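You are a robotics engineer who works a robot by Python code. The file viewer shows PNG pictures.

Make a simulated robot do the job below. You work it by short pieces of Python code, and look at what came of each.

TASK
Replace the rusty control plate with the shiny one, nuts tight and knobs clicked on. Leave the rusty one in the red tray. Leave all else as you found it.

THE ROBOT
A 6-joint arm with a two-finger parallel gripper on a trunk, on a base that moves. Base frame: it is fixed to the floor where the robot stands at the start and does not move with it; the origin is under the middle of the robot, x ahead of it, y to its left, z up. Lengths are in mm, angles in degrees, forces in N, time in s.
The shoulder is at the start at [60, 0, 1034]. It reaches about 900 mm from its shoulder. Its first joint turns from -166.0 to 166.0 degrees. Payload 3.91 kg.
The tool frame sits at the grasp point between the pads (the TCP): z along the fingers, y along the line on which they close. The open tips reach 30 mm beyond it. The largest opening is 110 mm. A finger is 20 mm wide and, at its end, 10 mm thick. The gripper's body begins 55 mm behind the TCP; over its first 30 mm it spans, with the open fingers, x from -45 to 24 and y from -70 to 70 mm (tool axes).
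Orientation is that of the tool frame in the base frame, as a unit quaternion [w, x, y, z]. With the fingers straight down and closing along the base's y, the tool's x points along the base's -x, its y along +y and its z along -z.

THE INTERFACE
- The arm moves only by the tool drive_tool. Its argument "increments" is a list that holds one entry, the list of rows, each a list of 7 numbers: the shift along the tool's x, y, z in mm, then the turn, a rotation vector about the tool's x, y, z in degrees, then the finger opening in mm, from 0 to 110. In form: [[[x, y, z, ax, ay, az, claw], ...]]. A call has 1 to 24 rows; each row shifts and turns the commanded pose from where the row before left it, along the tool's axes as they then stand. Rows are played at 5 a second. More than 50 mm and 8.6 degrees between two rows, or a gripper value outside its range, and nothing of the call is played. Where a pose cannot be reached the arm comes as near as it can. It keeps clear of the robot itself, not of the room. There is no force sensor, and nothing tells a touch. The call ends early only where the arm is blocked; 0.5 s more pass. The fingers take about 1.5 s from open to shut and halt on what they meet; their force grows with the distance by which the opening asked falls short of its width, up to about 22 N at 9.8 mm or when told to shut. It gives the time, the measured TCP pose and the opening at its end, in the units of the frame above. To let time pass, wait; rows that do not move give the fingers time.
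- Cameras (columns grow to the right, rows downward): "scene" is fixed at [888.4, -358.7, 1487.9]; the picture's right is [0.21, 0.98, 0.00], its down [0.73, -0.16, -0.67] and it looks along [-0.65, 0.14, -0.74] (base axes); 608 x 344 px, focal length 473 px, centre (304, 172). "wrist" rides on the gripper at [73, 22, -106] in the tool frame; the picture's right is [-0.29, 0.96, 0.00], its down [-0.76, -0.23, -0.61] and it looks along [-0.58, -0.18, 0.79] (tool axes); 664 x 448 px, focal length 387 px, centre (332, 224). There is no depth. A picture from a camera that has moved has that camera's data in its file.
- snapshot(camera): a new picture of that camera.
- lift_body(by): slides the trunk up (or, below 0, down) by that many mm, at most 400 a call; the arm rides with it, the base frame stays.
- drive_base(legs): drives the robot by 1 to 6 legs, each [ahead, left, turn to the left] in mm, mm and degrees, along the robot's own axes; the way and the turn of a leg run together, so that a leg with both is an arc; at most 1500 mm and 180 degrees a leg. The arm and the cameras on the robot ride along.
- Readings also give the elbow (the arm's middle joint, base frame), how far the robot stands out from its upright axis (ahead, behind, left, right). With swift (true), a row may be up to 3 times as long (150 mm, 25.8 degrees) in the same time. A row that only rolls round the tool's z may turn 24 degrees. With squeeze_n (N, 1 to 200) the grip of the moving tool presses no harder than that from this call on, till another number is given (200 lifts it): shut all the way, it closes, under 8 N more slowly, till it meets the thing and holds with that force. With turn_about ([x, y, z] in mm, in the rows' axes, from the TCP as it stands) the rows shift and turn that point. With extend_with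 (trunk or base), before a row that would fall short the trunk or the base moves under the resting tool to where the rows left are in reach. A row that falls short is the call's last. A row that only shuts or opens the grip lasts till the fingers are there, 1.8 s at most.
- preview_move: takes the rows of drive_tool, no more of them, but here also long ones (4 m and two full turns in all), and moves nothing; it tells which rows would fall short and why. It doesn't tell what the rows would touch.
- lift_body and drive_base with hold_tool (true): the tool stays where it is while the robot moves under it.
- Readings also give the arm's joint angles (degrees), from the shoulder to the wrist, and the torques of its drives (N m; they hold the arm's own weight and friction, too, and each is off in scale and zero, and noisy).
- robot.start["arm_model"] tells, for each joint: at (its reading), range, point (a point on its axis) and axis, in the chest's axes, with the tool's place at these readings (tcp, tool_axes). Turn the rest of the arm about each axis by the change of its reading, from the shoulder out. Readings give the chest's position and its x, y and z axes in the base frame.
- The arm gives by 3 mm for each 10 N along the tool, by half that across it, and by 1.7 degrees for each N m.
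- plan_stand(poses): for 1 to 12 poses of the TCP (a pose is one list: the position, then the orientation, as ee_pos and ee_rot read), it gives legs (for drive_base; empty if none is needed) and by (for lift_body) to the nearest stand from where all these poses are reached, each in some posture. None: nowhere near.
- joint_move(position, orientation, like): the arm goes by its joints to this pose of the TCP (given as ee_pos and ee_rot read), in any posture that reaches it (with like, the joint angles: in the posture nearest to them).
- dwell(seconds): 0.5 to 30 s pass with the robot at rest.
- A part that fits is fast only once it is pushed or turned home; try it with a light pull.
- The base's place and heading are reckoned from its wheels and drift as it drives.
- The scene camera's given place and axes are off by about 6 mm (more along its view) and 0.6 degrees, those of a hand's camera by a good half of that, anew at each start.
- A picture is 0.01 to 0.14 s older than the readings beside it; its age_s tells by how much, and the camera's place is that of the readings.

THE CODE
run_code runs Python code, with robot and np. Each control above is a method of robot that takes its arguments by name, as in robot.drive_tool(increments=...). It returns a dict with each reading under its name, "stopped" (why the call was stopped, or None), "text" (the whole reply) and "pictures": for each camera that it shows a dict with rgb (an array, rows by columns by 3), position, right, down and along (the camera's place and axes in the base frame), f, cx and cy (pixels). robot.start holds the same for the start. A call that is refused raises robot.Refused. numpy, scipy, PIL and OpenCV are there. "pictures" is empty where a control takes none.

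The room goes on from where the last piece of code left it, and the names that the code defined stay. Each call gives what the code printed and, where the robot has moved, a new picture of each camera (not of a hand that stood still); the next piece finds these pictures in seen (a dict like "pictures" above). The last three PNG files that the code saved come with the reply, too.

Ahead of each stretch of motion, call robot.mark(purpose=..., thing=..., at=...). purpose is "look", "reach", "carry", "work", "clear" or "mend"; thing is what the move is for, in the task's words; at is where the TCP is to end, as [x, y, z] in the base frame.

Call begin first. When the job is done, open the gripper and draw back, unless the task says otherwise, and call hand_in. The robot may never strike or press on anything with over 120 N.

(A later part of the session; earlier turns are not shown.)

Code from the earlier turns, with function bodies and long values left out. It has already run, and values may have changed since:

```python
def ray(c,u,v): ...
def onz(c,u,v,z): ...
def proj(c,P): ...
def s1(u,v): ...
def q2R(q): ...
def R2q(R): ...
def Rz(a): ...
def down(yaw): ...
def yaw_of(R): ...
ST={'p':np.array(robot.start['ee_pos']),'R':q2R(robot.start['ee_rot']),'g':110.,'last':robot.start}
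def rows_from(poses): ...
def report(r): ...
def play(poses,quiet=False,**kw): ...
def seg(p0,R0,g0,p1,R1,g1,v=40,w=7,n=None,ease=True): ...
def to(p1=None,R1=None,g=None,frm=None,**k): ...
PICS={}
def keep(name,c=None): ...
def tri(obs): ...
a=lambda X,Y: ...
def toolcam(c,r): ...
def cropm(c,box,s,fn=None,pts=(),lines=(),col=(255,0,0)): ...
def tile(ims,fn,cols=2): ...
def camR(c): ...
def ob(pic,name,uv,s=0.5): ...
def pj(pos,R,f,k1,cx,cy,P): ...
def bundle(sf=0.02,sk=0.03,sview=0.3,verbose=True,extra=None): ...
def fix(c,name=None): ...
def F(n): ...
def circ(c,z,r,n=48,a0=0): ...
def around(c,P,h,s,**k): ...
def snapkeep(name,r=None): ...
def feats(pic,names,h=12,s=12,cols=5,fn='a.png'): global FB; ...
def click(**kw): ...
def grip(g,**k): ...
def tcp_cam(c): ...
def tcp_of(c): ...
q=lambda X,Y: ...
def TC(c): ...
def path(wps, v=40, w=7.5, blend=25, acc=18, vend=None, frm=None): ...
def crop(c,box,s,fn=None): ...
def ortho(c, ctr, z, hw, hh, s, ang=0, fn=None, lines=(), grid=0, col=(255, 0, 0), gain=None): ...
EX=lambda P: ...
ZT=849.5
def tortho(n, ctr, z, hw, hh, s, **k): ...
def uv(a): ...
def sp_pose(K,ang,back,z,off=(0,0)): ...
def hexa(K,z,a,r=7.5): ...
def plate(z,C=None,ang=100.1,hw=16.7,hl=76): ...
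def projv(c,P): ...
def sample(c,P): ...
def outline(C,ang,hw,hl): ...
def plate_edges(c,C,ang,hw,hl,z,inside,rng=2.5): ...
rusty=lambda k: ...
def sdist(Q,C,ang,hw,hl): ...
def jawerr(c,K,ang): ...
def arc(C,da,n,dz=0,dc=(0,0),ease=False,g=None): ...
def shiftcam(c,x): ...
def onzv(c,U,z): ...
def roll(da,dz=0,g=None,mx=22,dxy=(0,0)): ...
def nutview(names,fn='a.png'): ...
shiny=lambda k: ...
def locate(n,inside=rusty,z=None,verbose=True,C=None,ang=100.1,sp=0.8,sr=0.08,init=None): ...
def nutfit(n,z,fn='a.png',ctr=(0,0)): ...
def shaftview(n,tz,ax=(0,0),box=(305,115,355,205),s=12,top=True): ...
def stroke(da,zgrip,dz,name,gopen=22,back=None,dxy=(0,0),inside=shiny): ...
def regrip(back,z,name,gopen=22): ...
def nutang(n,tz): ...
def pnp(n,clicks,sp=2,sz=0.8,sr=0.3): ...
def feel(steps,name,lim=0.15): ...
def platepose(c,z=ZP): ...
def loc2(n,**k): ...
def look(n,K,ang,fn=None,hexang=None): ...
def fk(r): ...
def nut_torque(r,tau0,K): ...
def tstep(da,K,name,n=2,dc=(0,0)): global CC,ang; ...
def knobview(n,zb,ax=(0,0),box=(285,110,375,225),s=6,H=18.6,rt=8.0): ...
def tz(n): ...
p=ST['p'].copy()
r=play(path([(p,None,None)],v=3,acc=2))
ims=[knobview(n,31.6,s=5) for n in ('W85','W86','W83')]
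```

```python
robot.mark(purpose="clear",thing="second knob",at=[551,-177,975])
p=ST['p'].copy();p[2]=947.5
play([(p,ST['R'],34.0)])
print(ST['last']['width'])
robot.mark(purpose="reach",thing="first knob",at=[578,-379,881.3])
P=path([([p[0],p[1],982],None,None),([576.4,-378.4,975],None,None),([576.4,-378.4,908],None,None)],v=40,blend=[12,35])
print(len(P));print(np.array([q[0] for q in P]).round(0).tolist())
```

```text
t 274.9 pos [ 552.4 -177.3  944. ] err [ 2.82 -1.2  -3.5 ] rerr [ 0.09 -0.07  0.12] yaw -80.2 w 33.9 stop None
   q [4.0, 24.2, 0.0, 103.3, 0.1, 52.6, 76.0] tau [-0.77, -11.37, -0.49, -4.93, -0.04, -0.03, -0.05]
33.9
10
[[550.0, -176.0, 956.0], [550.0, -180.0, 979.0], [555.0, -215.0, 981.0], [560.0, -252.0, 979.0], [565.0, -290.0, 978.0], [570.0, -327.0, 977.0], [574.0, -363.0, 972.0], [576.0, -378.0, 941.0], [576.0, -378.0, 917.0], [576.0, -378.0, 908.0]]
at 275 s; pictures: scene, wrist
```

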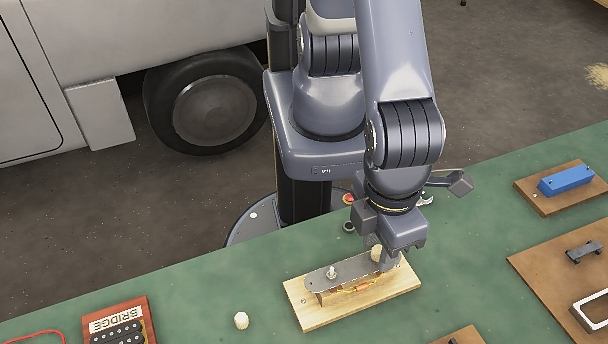

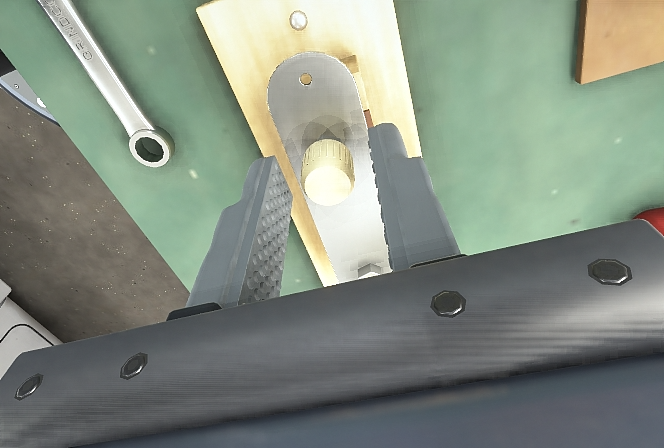

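```python
snapkeep('W87')
r=play(P)
snapkeep('W88');print(tz('W88'))
tile([knobview('W88',tz('W88')-ZT,box=(275,70,385,215),s=7)],'a.png',1)
```

```text
W87 cam tcp [ 552.35 -176.82  944.61] -cmd [ 2.77 -0.72 -2.89] rot [ 0.04 -0.02  0.06]
t 277.7 pos [ 577.8 -379.5  907.2] err [ 1.4 -1.1 -0.8] rerr [ 0.09 -0.07  0.12] yaw -80.2 w 33.9 stop None
   q [29.8, 39.0, 0.0, 87.7, 0.1, 53.4, 50.2] tau [-0.55, -16.22, -0.65, -5.28, -0.02, -0.05, -0.07]
W88 cam tcp [ 578.11 -379.67  906.26] -cmd [ 1.71 -1.27 -1.74] rot [0.04 0.   0.07]
906.2590032503336
at 278 s; pictures: scene, wrist, a.png
```

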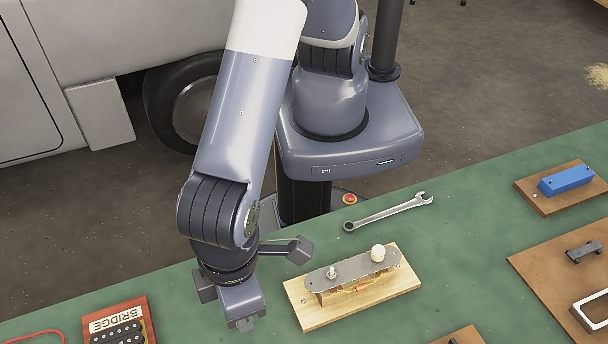

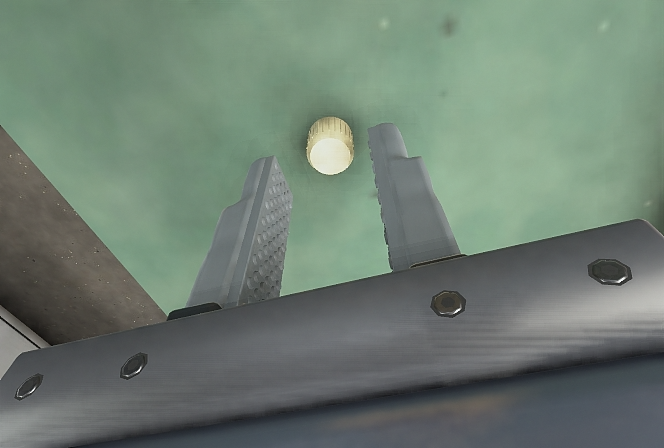

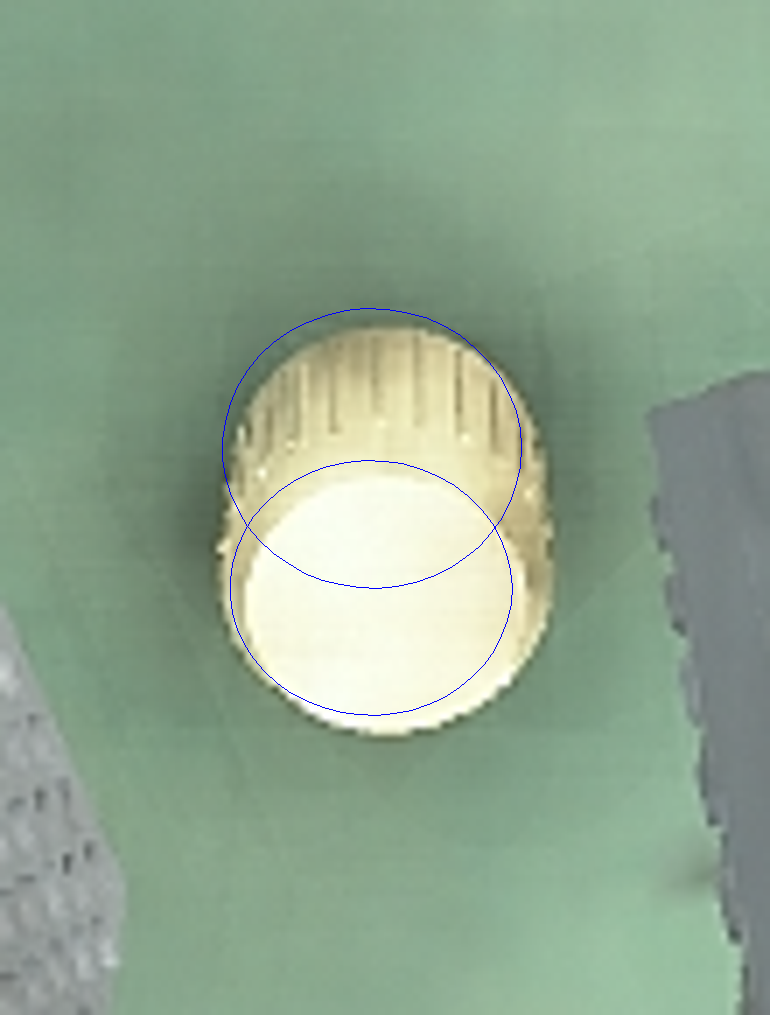

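```python
ax=np.array([-1.25,0.55,0])
a=knobview('W88',tz('W88')-ZT,ax=ax[:2],box=(285,105,375,185),s=7)
p=ST['p']+ST['R'].apply(ax);p[2]=882.9
r=play(path([(p,None,None)],v=12,acc=8))
snapkeep('W89');print(tz('W89'))
tile([a,knobview('W89',tz('W89')-ZT,s=7)],'a.png',2)
```

```text
t 279.0 pos [ 579.6 -380.7  880.4] err [ 2.45 -1.16 -2.5 ] rerr [ 0.09 -0.07  0.12] yaw -80.2 w 33.9 stop None
   q [29.9, 41.8, 0.0, 88.1, 0.1, 50.1, 50.1] tau [-0.26, -16.15, -0.48, -5.28, 0.01, -0.1, -0.02]
W89 cam tcp [ 578.86 -381.1   880.82] -cmd [ 1.71 -1.56 -2.08] rot [ 0.11 -0.01  0.09]
880.8204479781459
at 279 s; pictures: scene, wrist, a.png
```

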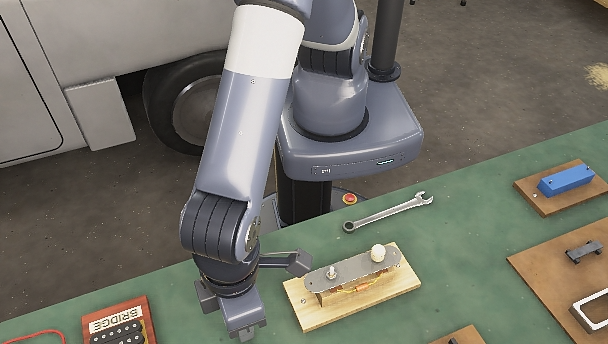

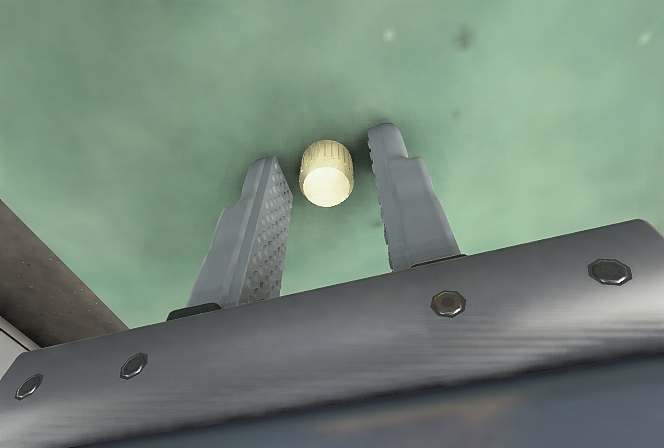

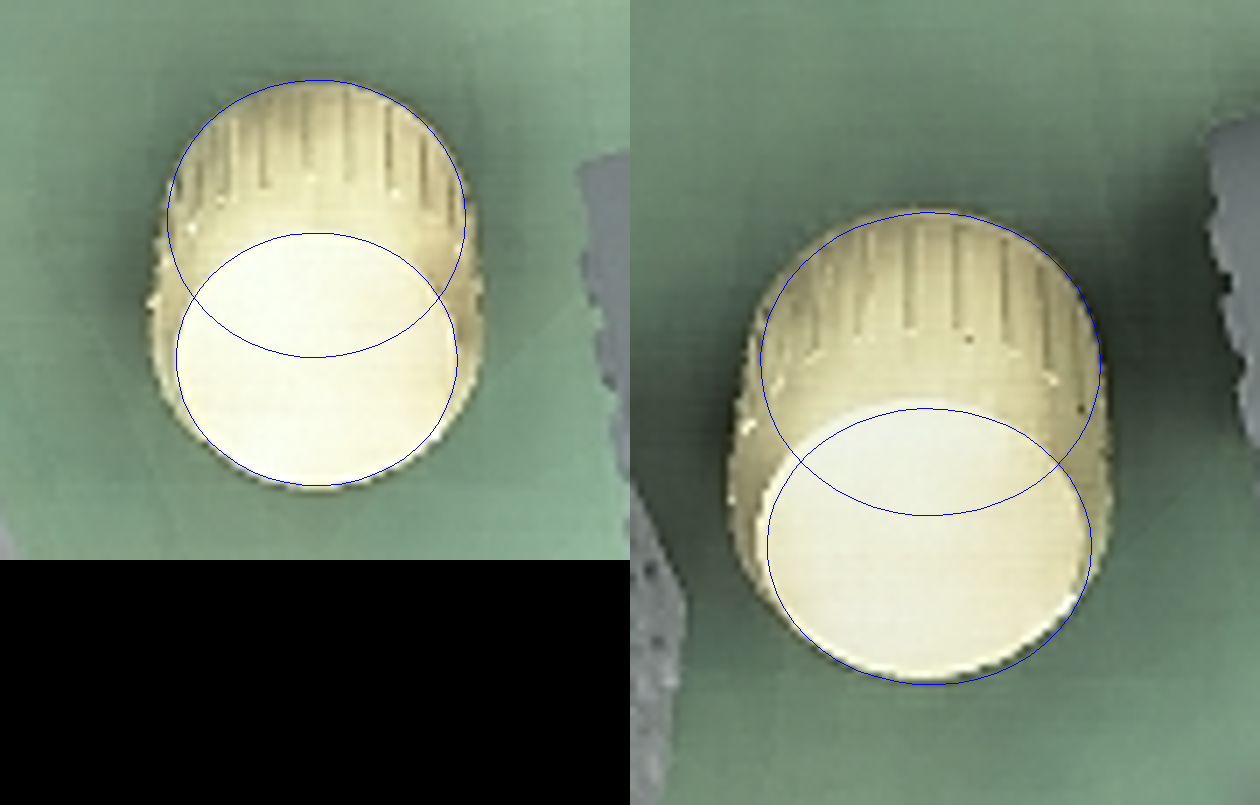

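```python
r=grip(0.0)
snapkeep('W90')
if 16.5<r['width']<19.5:
    robot.mark(purpose="carry",thing="first knob",at=[563.7,-247.4,944])
    p=ST['p'].copy()
    P=path([([p[0],p[1],980],None,None),([562.1,-246.7,978],None,None),([562.1,-246.7,964],None,None)],v=36,blend=[35,7],vend=8)
    print(np.array([q[0] for q in P]).round(0).tolist())
    r=play(P)
    snapkeep('W91');loc2('W91')
    tile([knobview('W90',31.6,s=6),knobview('W91',31.6,s=6),knobview('W83',31.6,s=6)],'a.png',3)
```

```text
t 279.7 pos [ 579.9 -380.8  880.3] err [ 2.75 -1.26 -2.6 ] rerr [ 0.09 -0.07  0.12] yaw -80.2 w 17.9 stop None
   q [29.9, 41.9, 0.0, 88.0, 0.1, 50.2, 50.1] tau [-0.86, -16.09, -0.43, -5.15, -0.02, -0.03, -0.05]
W90 cam tcp [ 579.18 -381.2   880.67] -cmd [ 2.03 -1.66 -2.23] rot [0.11 0.01 0.09]
[[577.0, -380.0, 892.0], [577.0, -380.0, 917.0], [577.0, -379.0, 951.0], [575.0, -361.0, 977.0], [571.0, -327.0, 979.0], [568.0, -295.0, 979.0], [565.0, -269.0, 978.0], [563.0, -251.0, 978.0], [562.0, -247.0, 968.0], [562.0, -247.0, 964.0]]
t 282.1 pos [ 564.1 -246.4  962.8] err [ 2.   0.3 -1.2] rerr [ 0.09 -0.07  0.12] yaw -80.2 w 17.9 stop None
   q [14.0, 25.4, 0.0, 97.7, 0.1, 57.0, 66.0] tau [-0.69, -12.66, -0.32, -5.74, -0.06, -0.09, -0.02]
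W91 cam tcp [ 563.45 -246.76  961.97] -cmd [ 1.35 -0.06 -2.03] rot [0.08 0.03 0.1 ]
W91 edges 64 shift [ 0.36 -0.62 -0.96 -0.01 -0.01  0.01] res 0.42 tcp [ 563.81 -247.38  961.01] -cmd [ 1.71 -0.68 -2.99] yaw -80.19
at 282 s; pictures: scene, wrist, a.png
```

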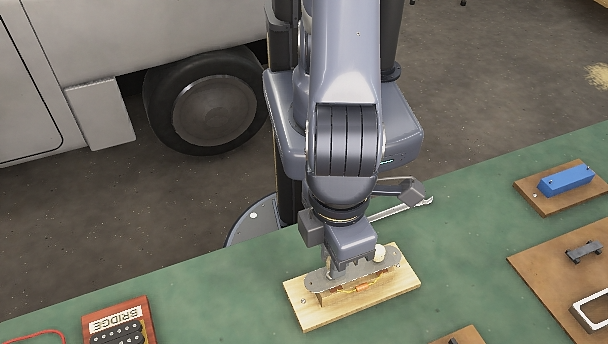

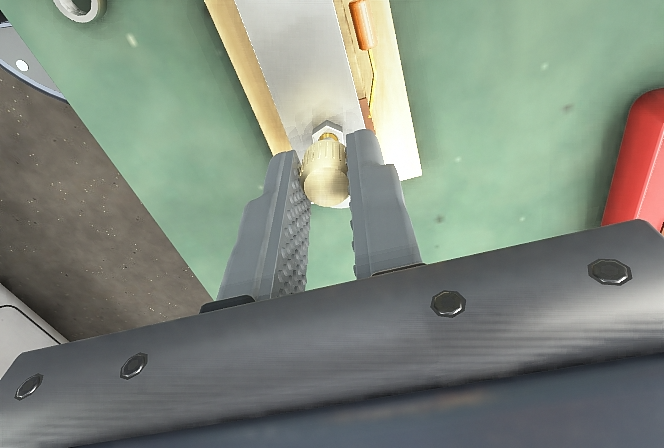

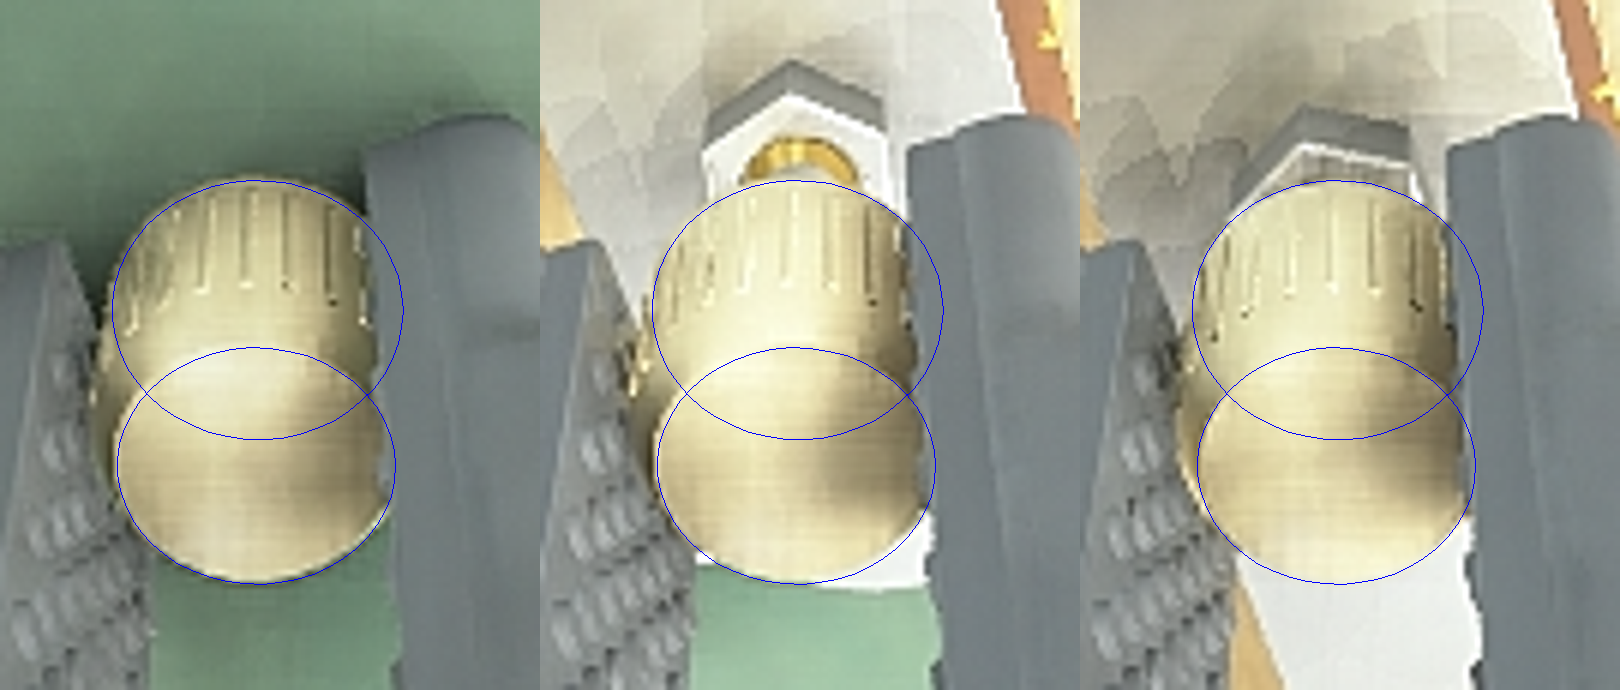

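```python
print([k for k in PICS][-14:])
loc2('W82')
tile([shaftview('W91',961.0,s=9,top=False),shaftview('W91',962.0,s=9,top=False),shaftview('W82',961.0,s=9,top=False)],'a.png',3)
```

```text
['W78', 'W79', 'W80', 'W81', 'W82', 'W83', 'W84', 'W85', 'W86', 'W87', 'W88', 'W89', 'W90', 'W91']
W82 edges 97 shift [ 0.23  0.59 -0.42  0.   -0.    0.03] res 0.40 tcp [ 551.25 -176.63  961.06] -cmd [ 1.52 -0.48 -3.04] yaw -80.12
at 282 s; pictures: a.png
```

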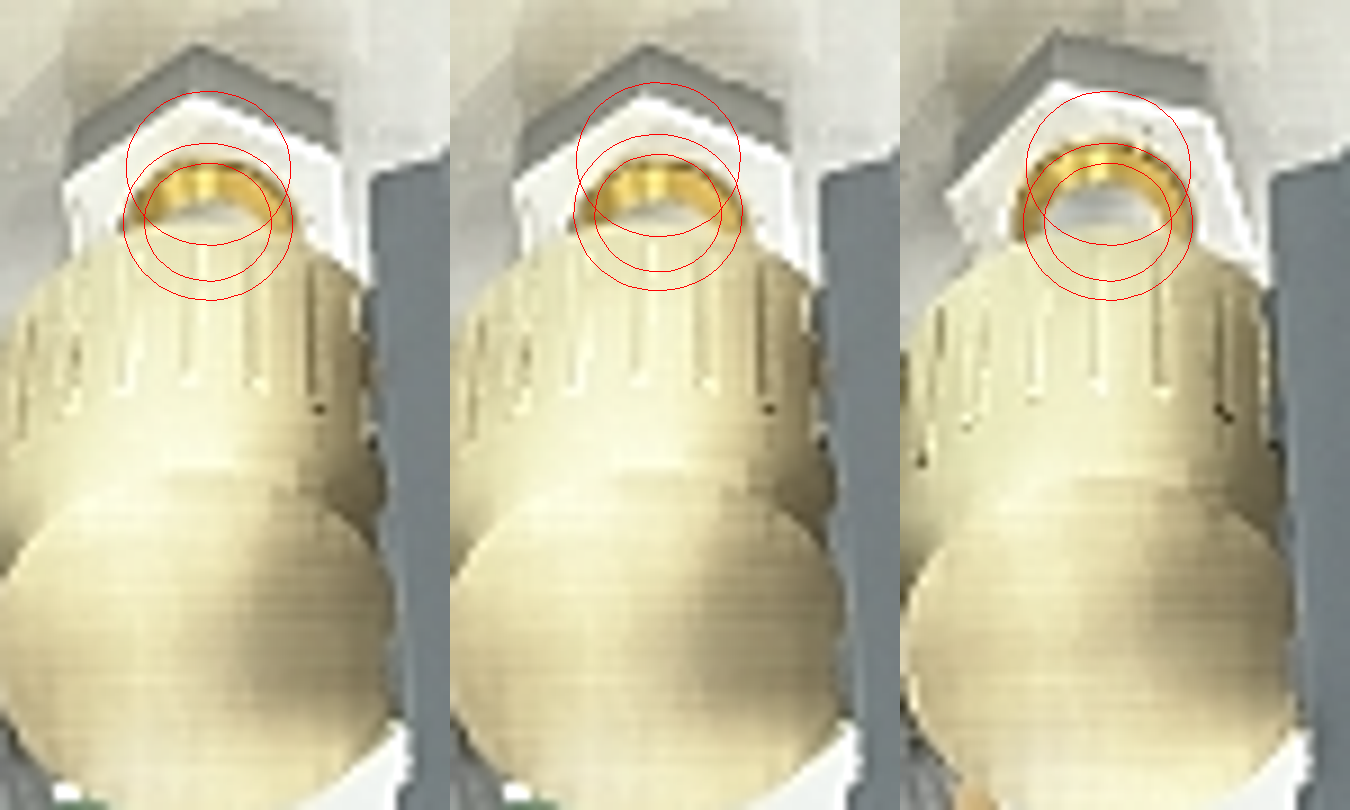

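```python
robot.mark(purpose="work",thing="first knob",at=[563.7,-247.4,944])
p=ST['p']+ST['R'].apply([-1.15,0.0,0]);R=ST['R']
P=[(np.array([p[0],p[1],z]),R,0.0) for z in (963,961.5,959.5,957,955)]
r=play(P)
snapkeep('W92');loc2('W92');print(tz('W92'))
tile([knobview('W91',31.6,s=6),knobview('W92',31.6,s=6),knobview('W83',31.6,s=6)],'a.png',3)
```

```text
t 283.5 pos [ 563.7 -248.5  952.8] err [ 1.41 -0.67 -2.2 ] rerr [0.07 0.09 0.12] yaw -80.2 w 17.9 stop None
   q [14.2, 26.4, 0.0, 98.1, 0.1, 55.5, 65.8] tau [-1.44, -12.17, -0.22, -5.61, -0.01, -0.29, 0.02]
W92 cam tcp [ 563.41 -248.14  953.08] -cmd [ 1.12 -0.31 -1.92] rot [0.05 0.09 0.12]
W92 edges 62 shift [ 0.7  -0.65 -1.48 -0.01 -0.01  0.11] res 0.35 tcp [ 564.12 -248.8   951.6 ] -cmd [ 1.82 -0.96 -3.4 ] yaw -80.07
953.0846006709648
at 283 s; pictures: scene, wrist, a.png
```

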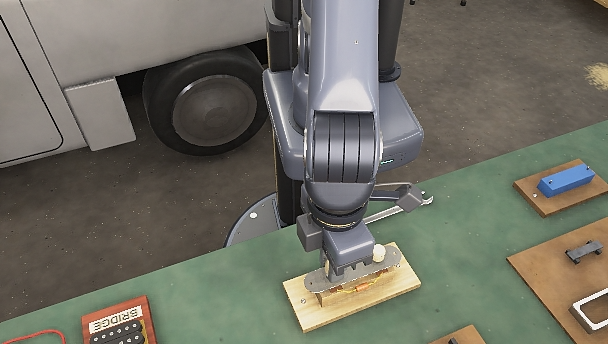

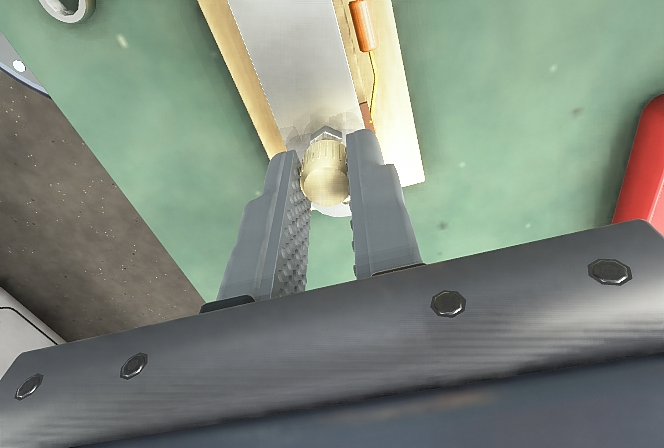

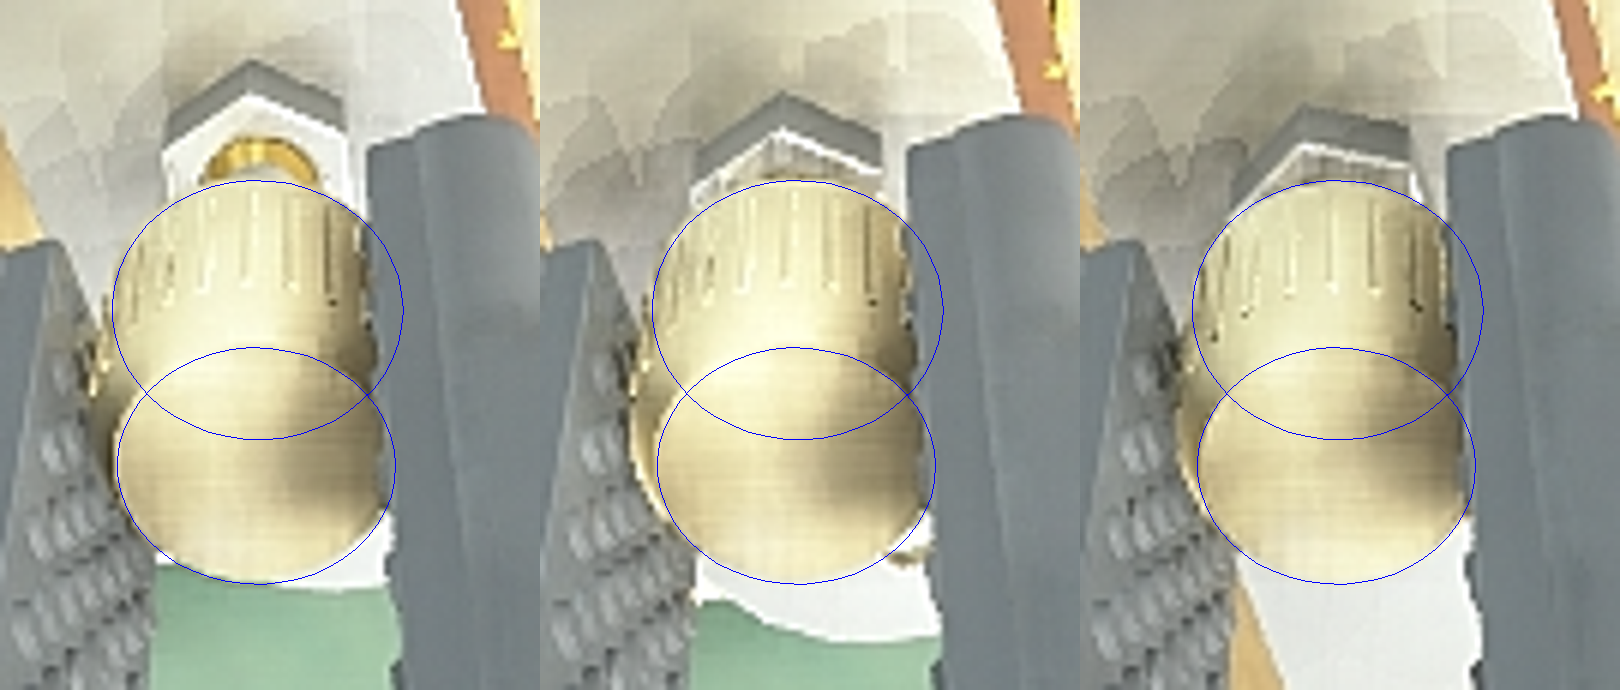

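```python
p=ST['p'].copy();p[2]=939.0
r=play(path([(p,None,None)],v=3,acc=2))
snapkeep('W93');print(r['joint torques'],tz('W93'))
loc2('W93')
tile([knobview(n,31.6,s=5) for n in ('W92','W93','W85','W4')],'a.png',4)
```

```text
t 285.0 pos [ 563.2 -249.4  942.8] err [ 0.91 -1.57  3.8 ] rerr [-0.07 -0.09  0.12] yaw -80.2 w 17.9 stop None
   q [14.2, 27.5, 0.0, 98.7, 0.0, 53.9, 65.8] tau [-0.86, -6.69, -0.83, -1.73, 0.26, -0.36, -0.12]
W93 cam tcp [ 563.14 -249.55  942.49] -cmd [ 0.85 -1.71  3.49] rot [-0.03 -0.05  0.07]
[-0.86, -6.69, -0.83, -1.73, 0.26, -0.36, -0.12] 942.4854802037577
W93 edges 65 shift [ 0.57  0.77  0.16 -0.   -0.    0.1 ] res 0.40 tcp [ 563.71 -248.78  942.64] -cmd [ 1.41 -0.94  3.64] yaw -80.13
at 285 s; pictures: scene, wrist, a.png
```

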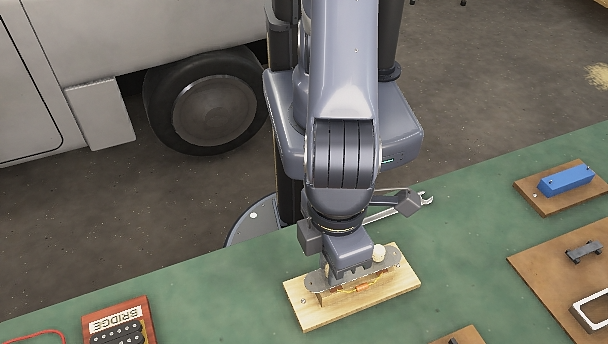

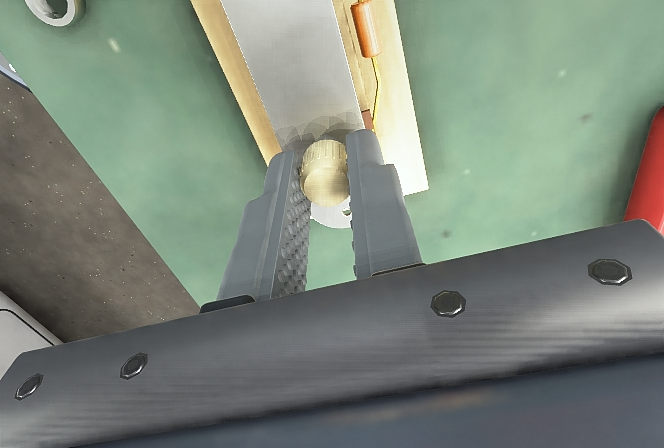

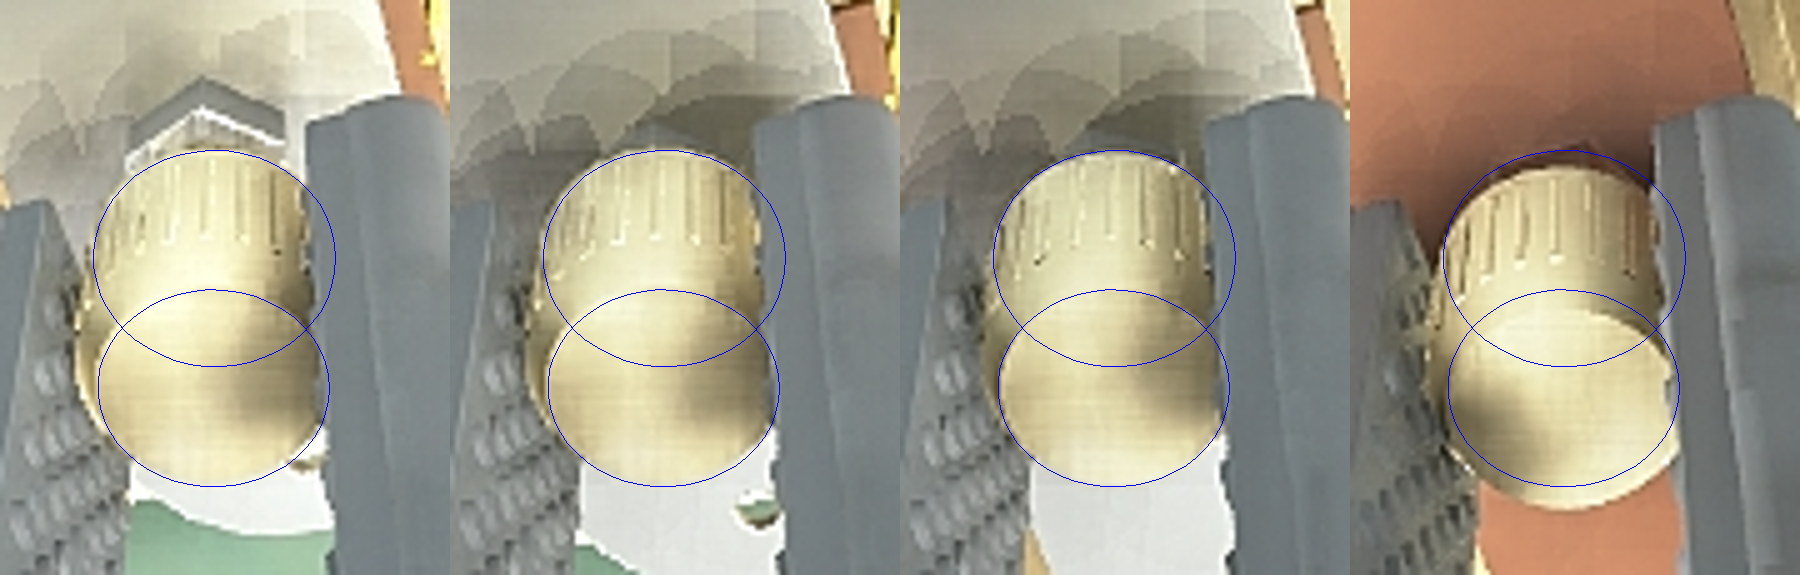

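```python
p=ST['p'].copy();p[2]=947.0
r=play(path([(p,None,None)],v=3,acc=2))
snapkeep('W94');print(r['joint torques'],tz('W94'))
loc2('W94')
tile([knobview(n,31.6,s=5) for n in ('W93','W94','W86')],'a.png',3)
```

```text
t 286.2 pos [ 563.3 -249.4  942.8] err [ 1.01 -1.57 -4.2 ] rerr [-0.07 -0.09  0.12] yaw -80.2 w 17.8 stop None
   q [14.2, 27.2, 0.0, 98.9, 0.0, 53.9, 65.8] tau [-0.99, -15.08, -0.28, -5.82, 0.16, 0.37, 0.03]
W94 cam tcp [ 563.23 -249.58  942.47] -cmd [ 0.94 -1.75 -4.53] rot [-0.02 -0.04  0.07]
[-0.99, -15.08, -0.28, -5.82, 0.16, 0.37, 0.03] 942.4740059401369
W94 edges 57 shift [ 0.59  0.75  0.13  0.   -0.    0.14] res 0.42 tcp [ 563.81 -248.83  942.6 ] -cmd [ 1.52 -0.99 -4.4 ] yaw -80.08
at 286 s; pictures: scene, wrist, a.png
```

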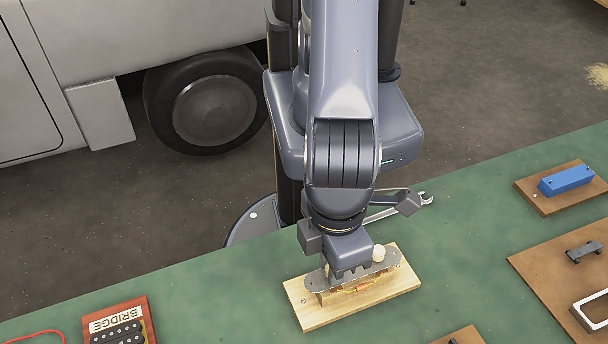

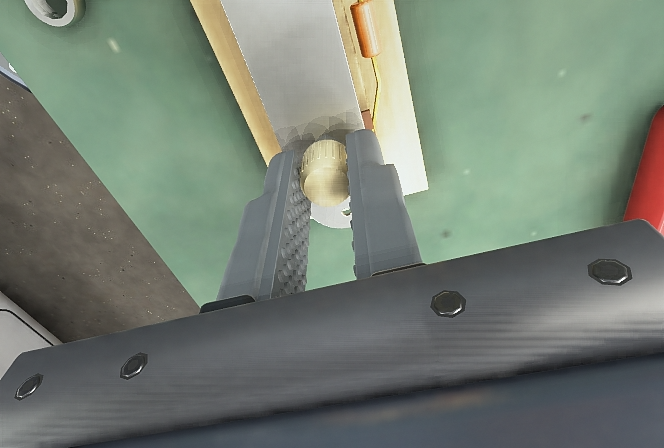

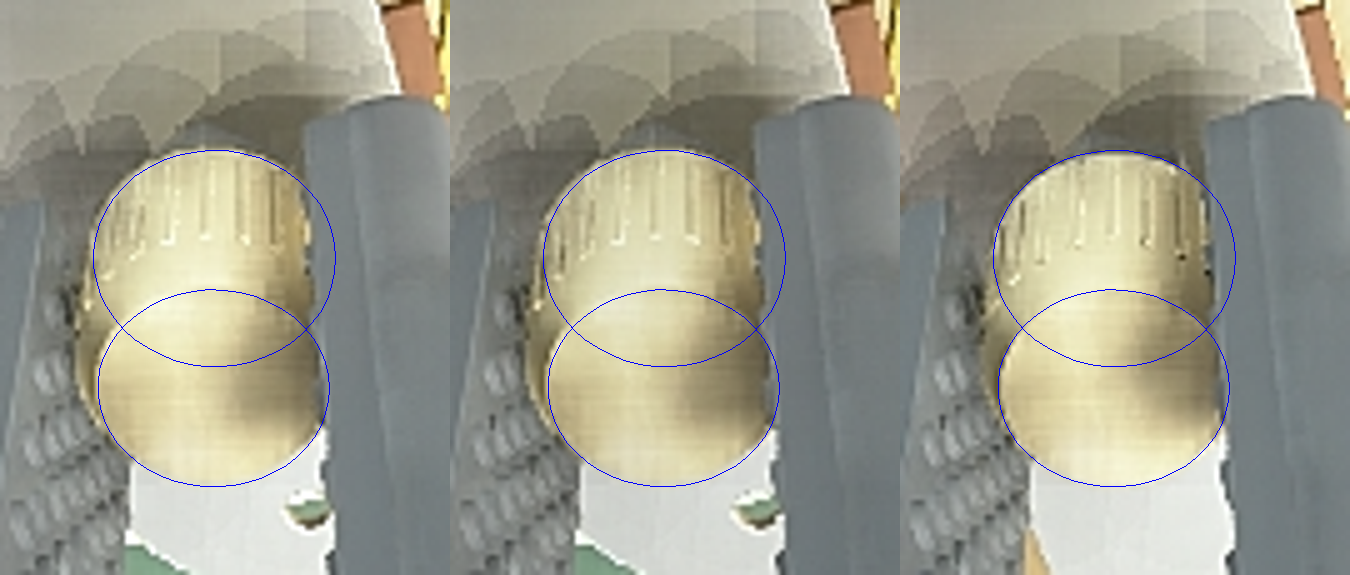

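```python
robot.mark(purpose="clear",thing="first knob",at=[500,-248,1080])
p=ST['p'].copy();p[2]=945.5
P=[(p,ST['R'],34.0)]
P+=path([([p[0],p[1],1010],None,45.0),([500,-248,1080],None,70.0)],v=36,blend=25,frm=(p,ST['R'],34.0))
r=play(P[:1]);r=play(P[1:])
snapkeep('W95')
from PIL import Image
sc=r['pictures']['scene']['rgb'] if 'scene' in r['pictures'] else robot.snapshot(camera='scene')['pictures']['scene']['rgb']
Image.fromarray(sc[180:344,260:460]).resize((1400,1148),Image.LANCZOS).save('a.png')
Image.fromarray(PICS['W95']['rgb']).resize((1660,1120),Image.LANCZOS).save('b.png')
```

```text
t 287.0 pos [ 565.5 -248.2  944. ] err [ 3.21 -0.37 -1.5 ] rerr [-0.07 -0.09  0.12] yaw -80.2 w 33.8 stop None
   q [14.1, 27.3, 0.0, 98.8, 0.0, 54.0, 65.9] tau [-0.55, -13.09, -0.3, -5.19, 0.0, -0.01, -0.05]
t 289.3 pos [ 502.1 -247.4 1076.2] err [ 2.1  0.6 -3.8] rerr [-0.07 -0.09 -0.04] yaw -80.3 w 70.3 stop None
   q [16.8, 7.4, 0.0, 97.6, 0.0, 74.9, 63.3] tau [-0.68, -7.31, -0.5, -6.94, 0.03, -0.08, -0.05]
W95 cam tcp [ 501.57 -248.21 1076.22] -cmd [ 1.57 -0.21 -3.78] rot [-0.06 -0.09 -0.  ]
at 289 s; pictures: scene, wrist, a.png, b.png
```

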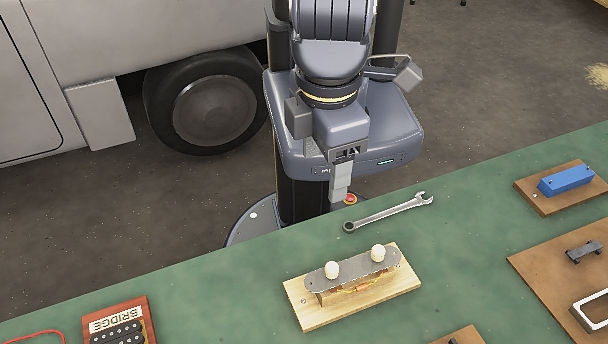

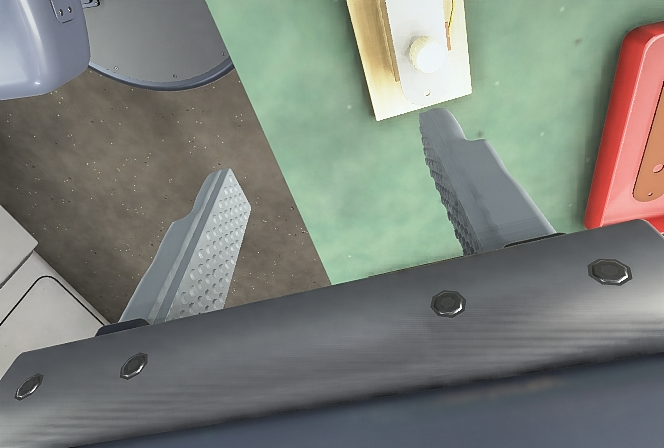

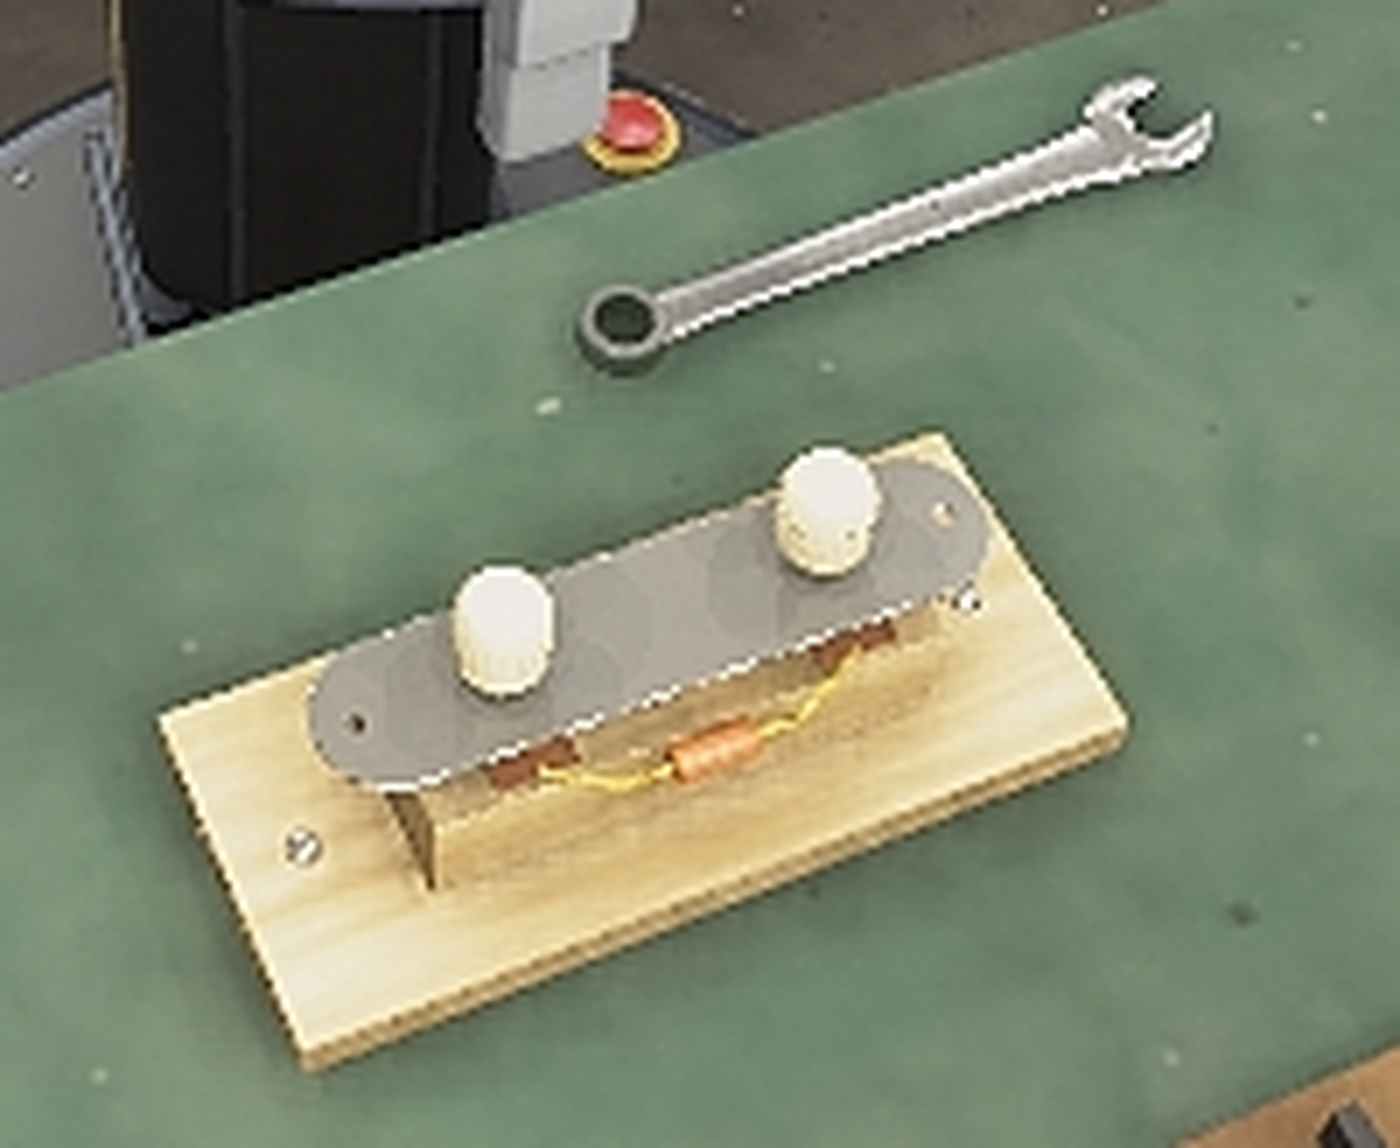

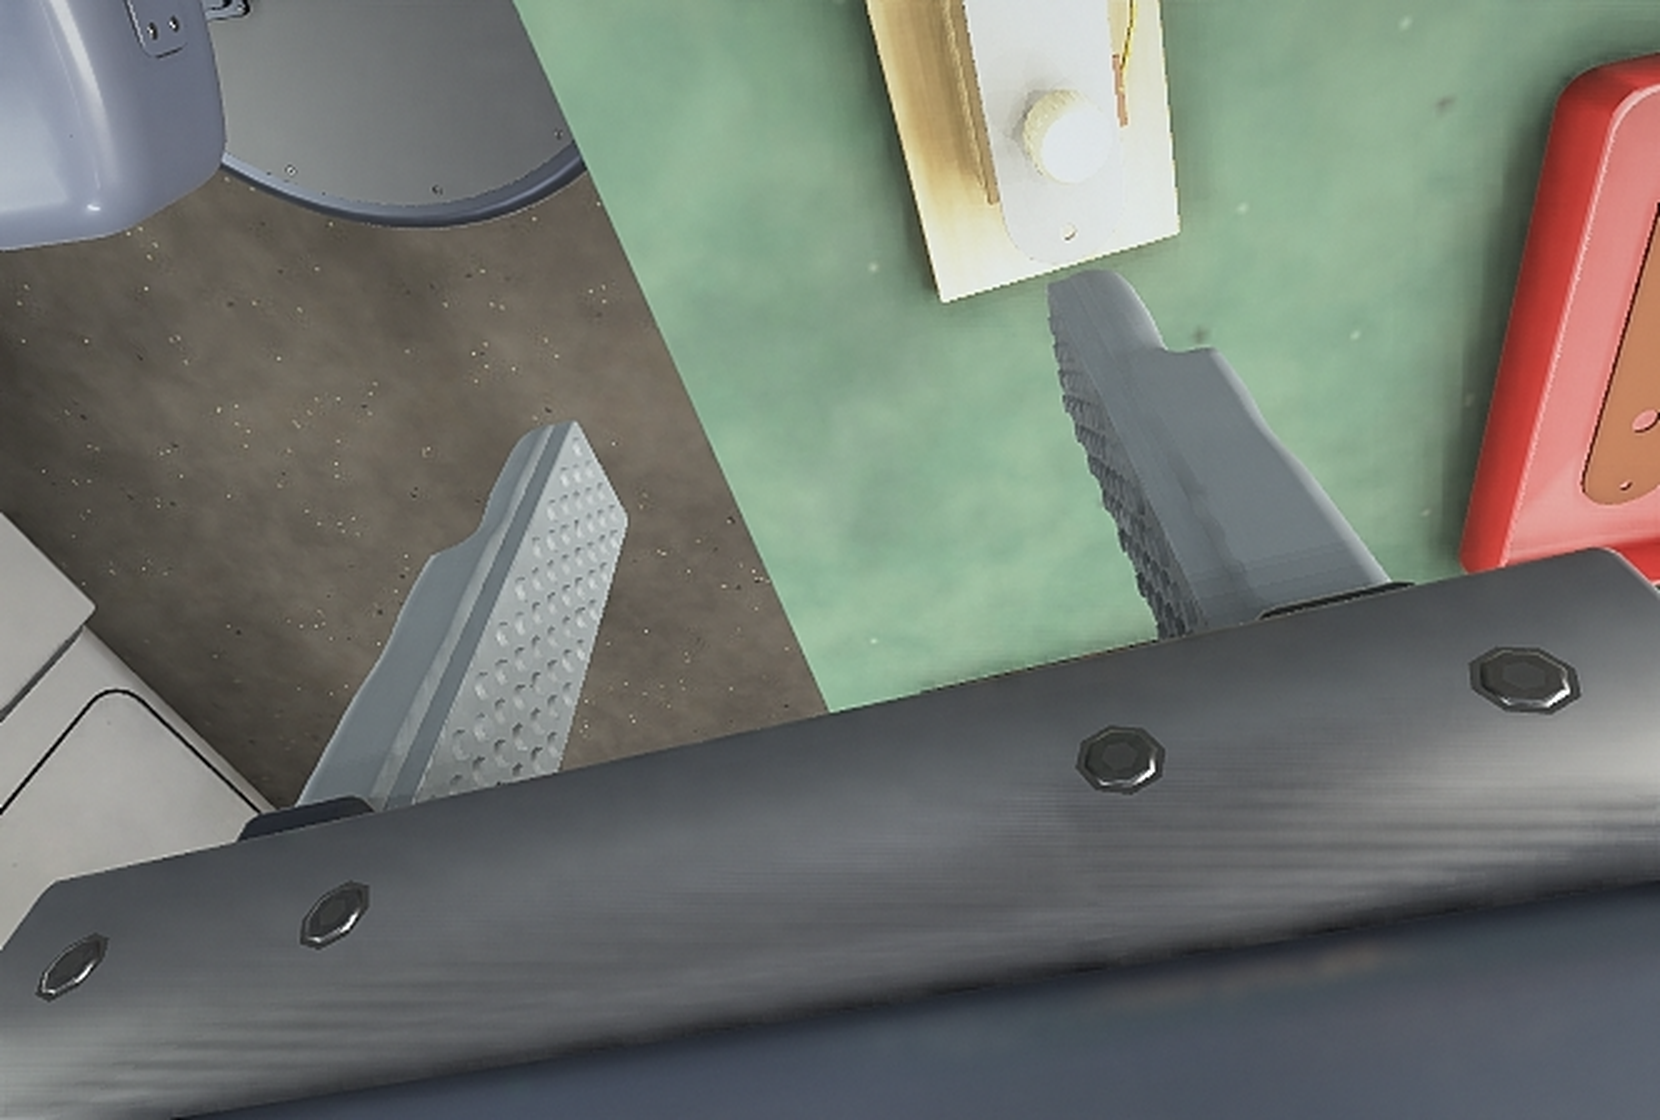

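```python
s0=robot.start['pictures']['scene']['rgb'];s1=robot.snapshot(camera='scene')['pictures']['scene']['rgb']
Image.fromarray(np.vstack([s0,s1])).resize((1216,1376),Image.LANCZOS).save('a.png')
Image.fromarray(np.hstack([s0[230:320,290:420],s1[230:320,290:420]])).resize((1820,630),Image.LANCZOS).save('b.png')
```

```text
at 289 s; pictures: a.png, b.png
```

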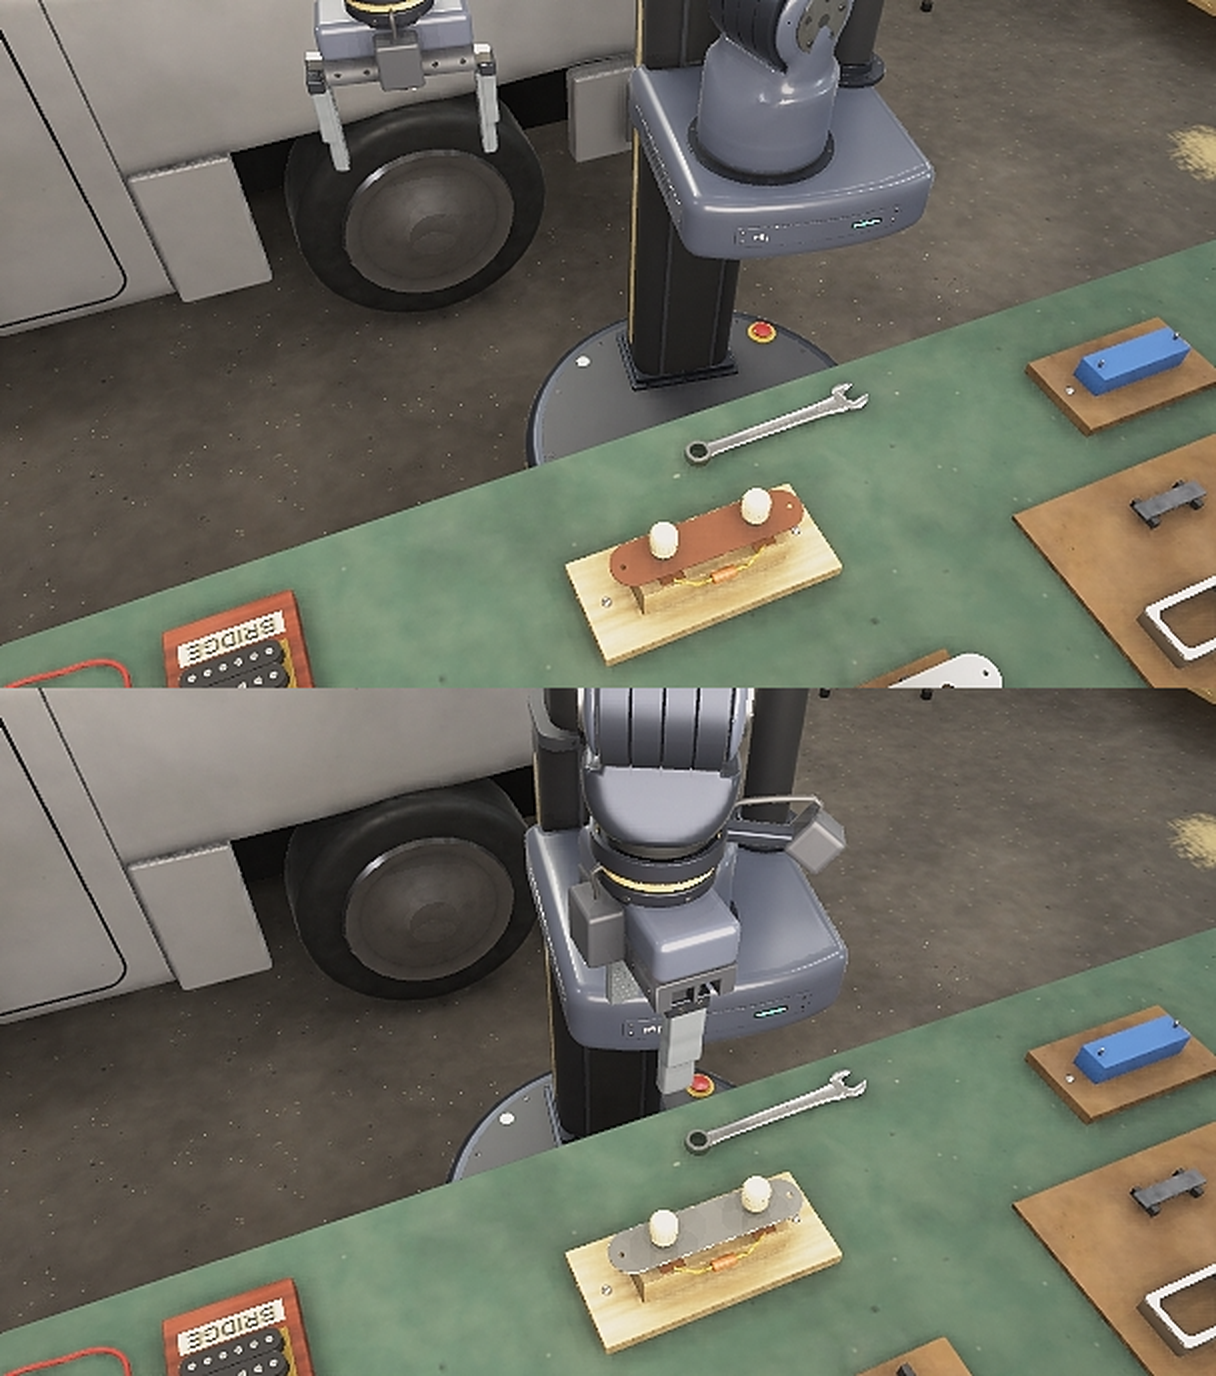

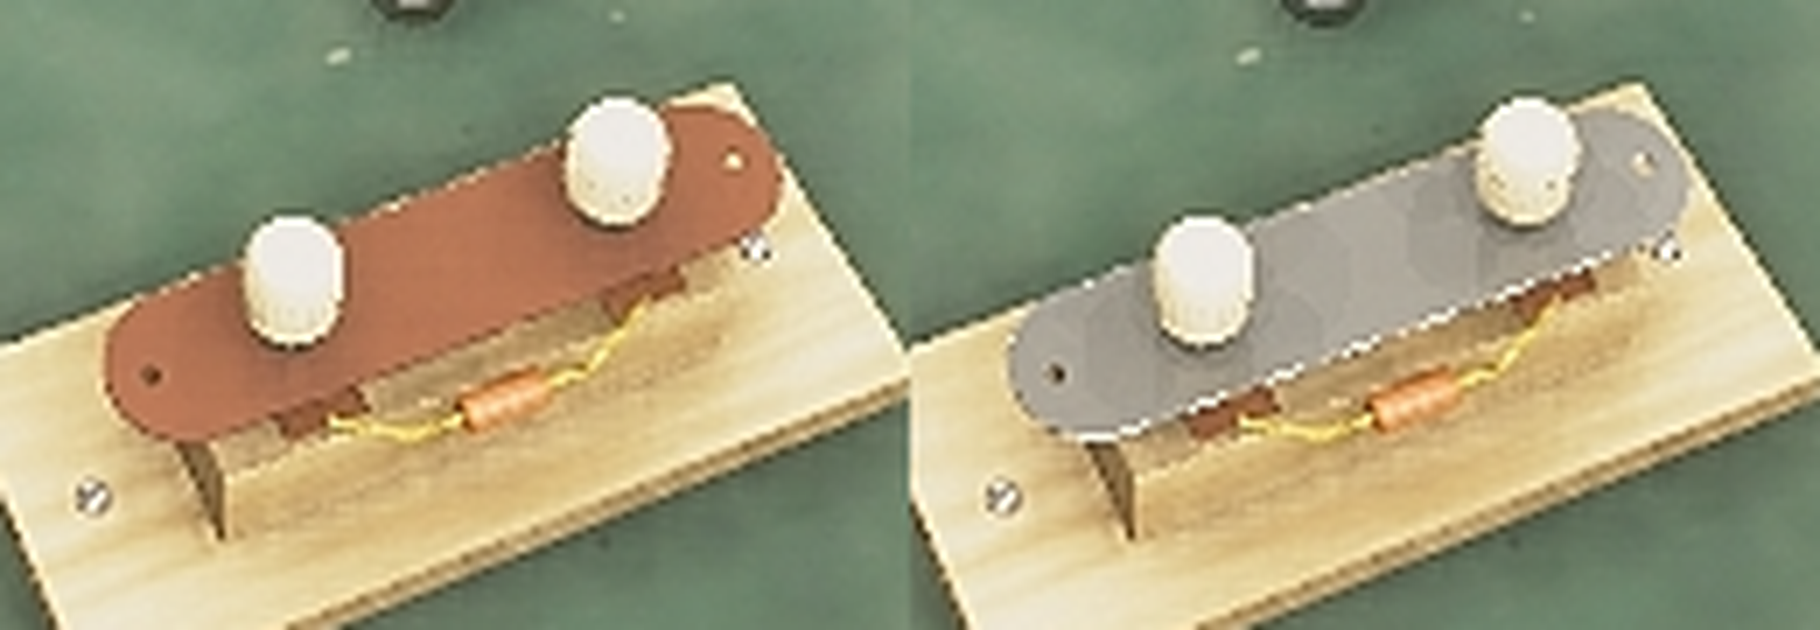

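Request:
hand_in()

```text
Handed in.
```

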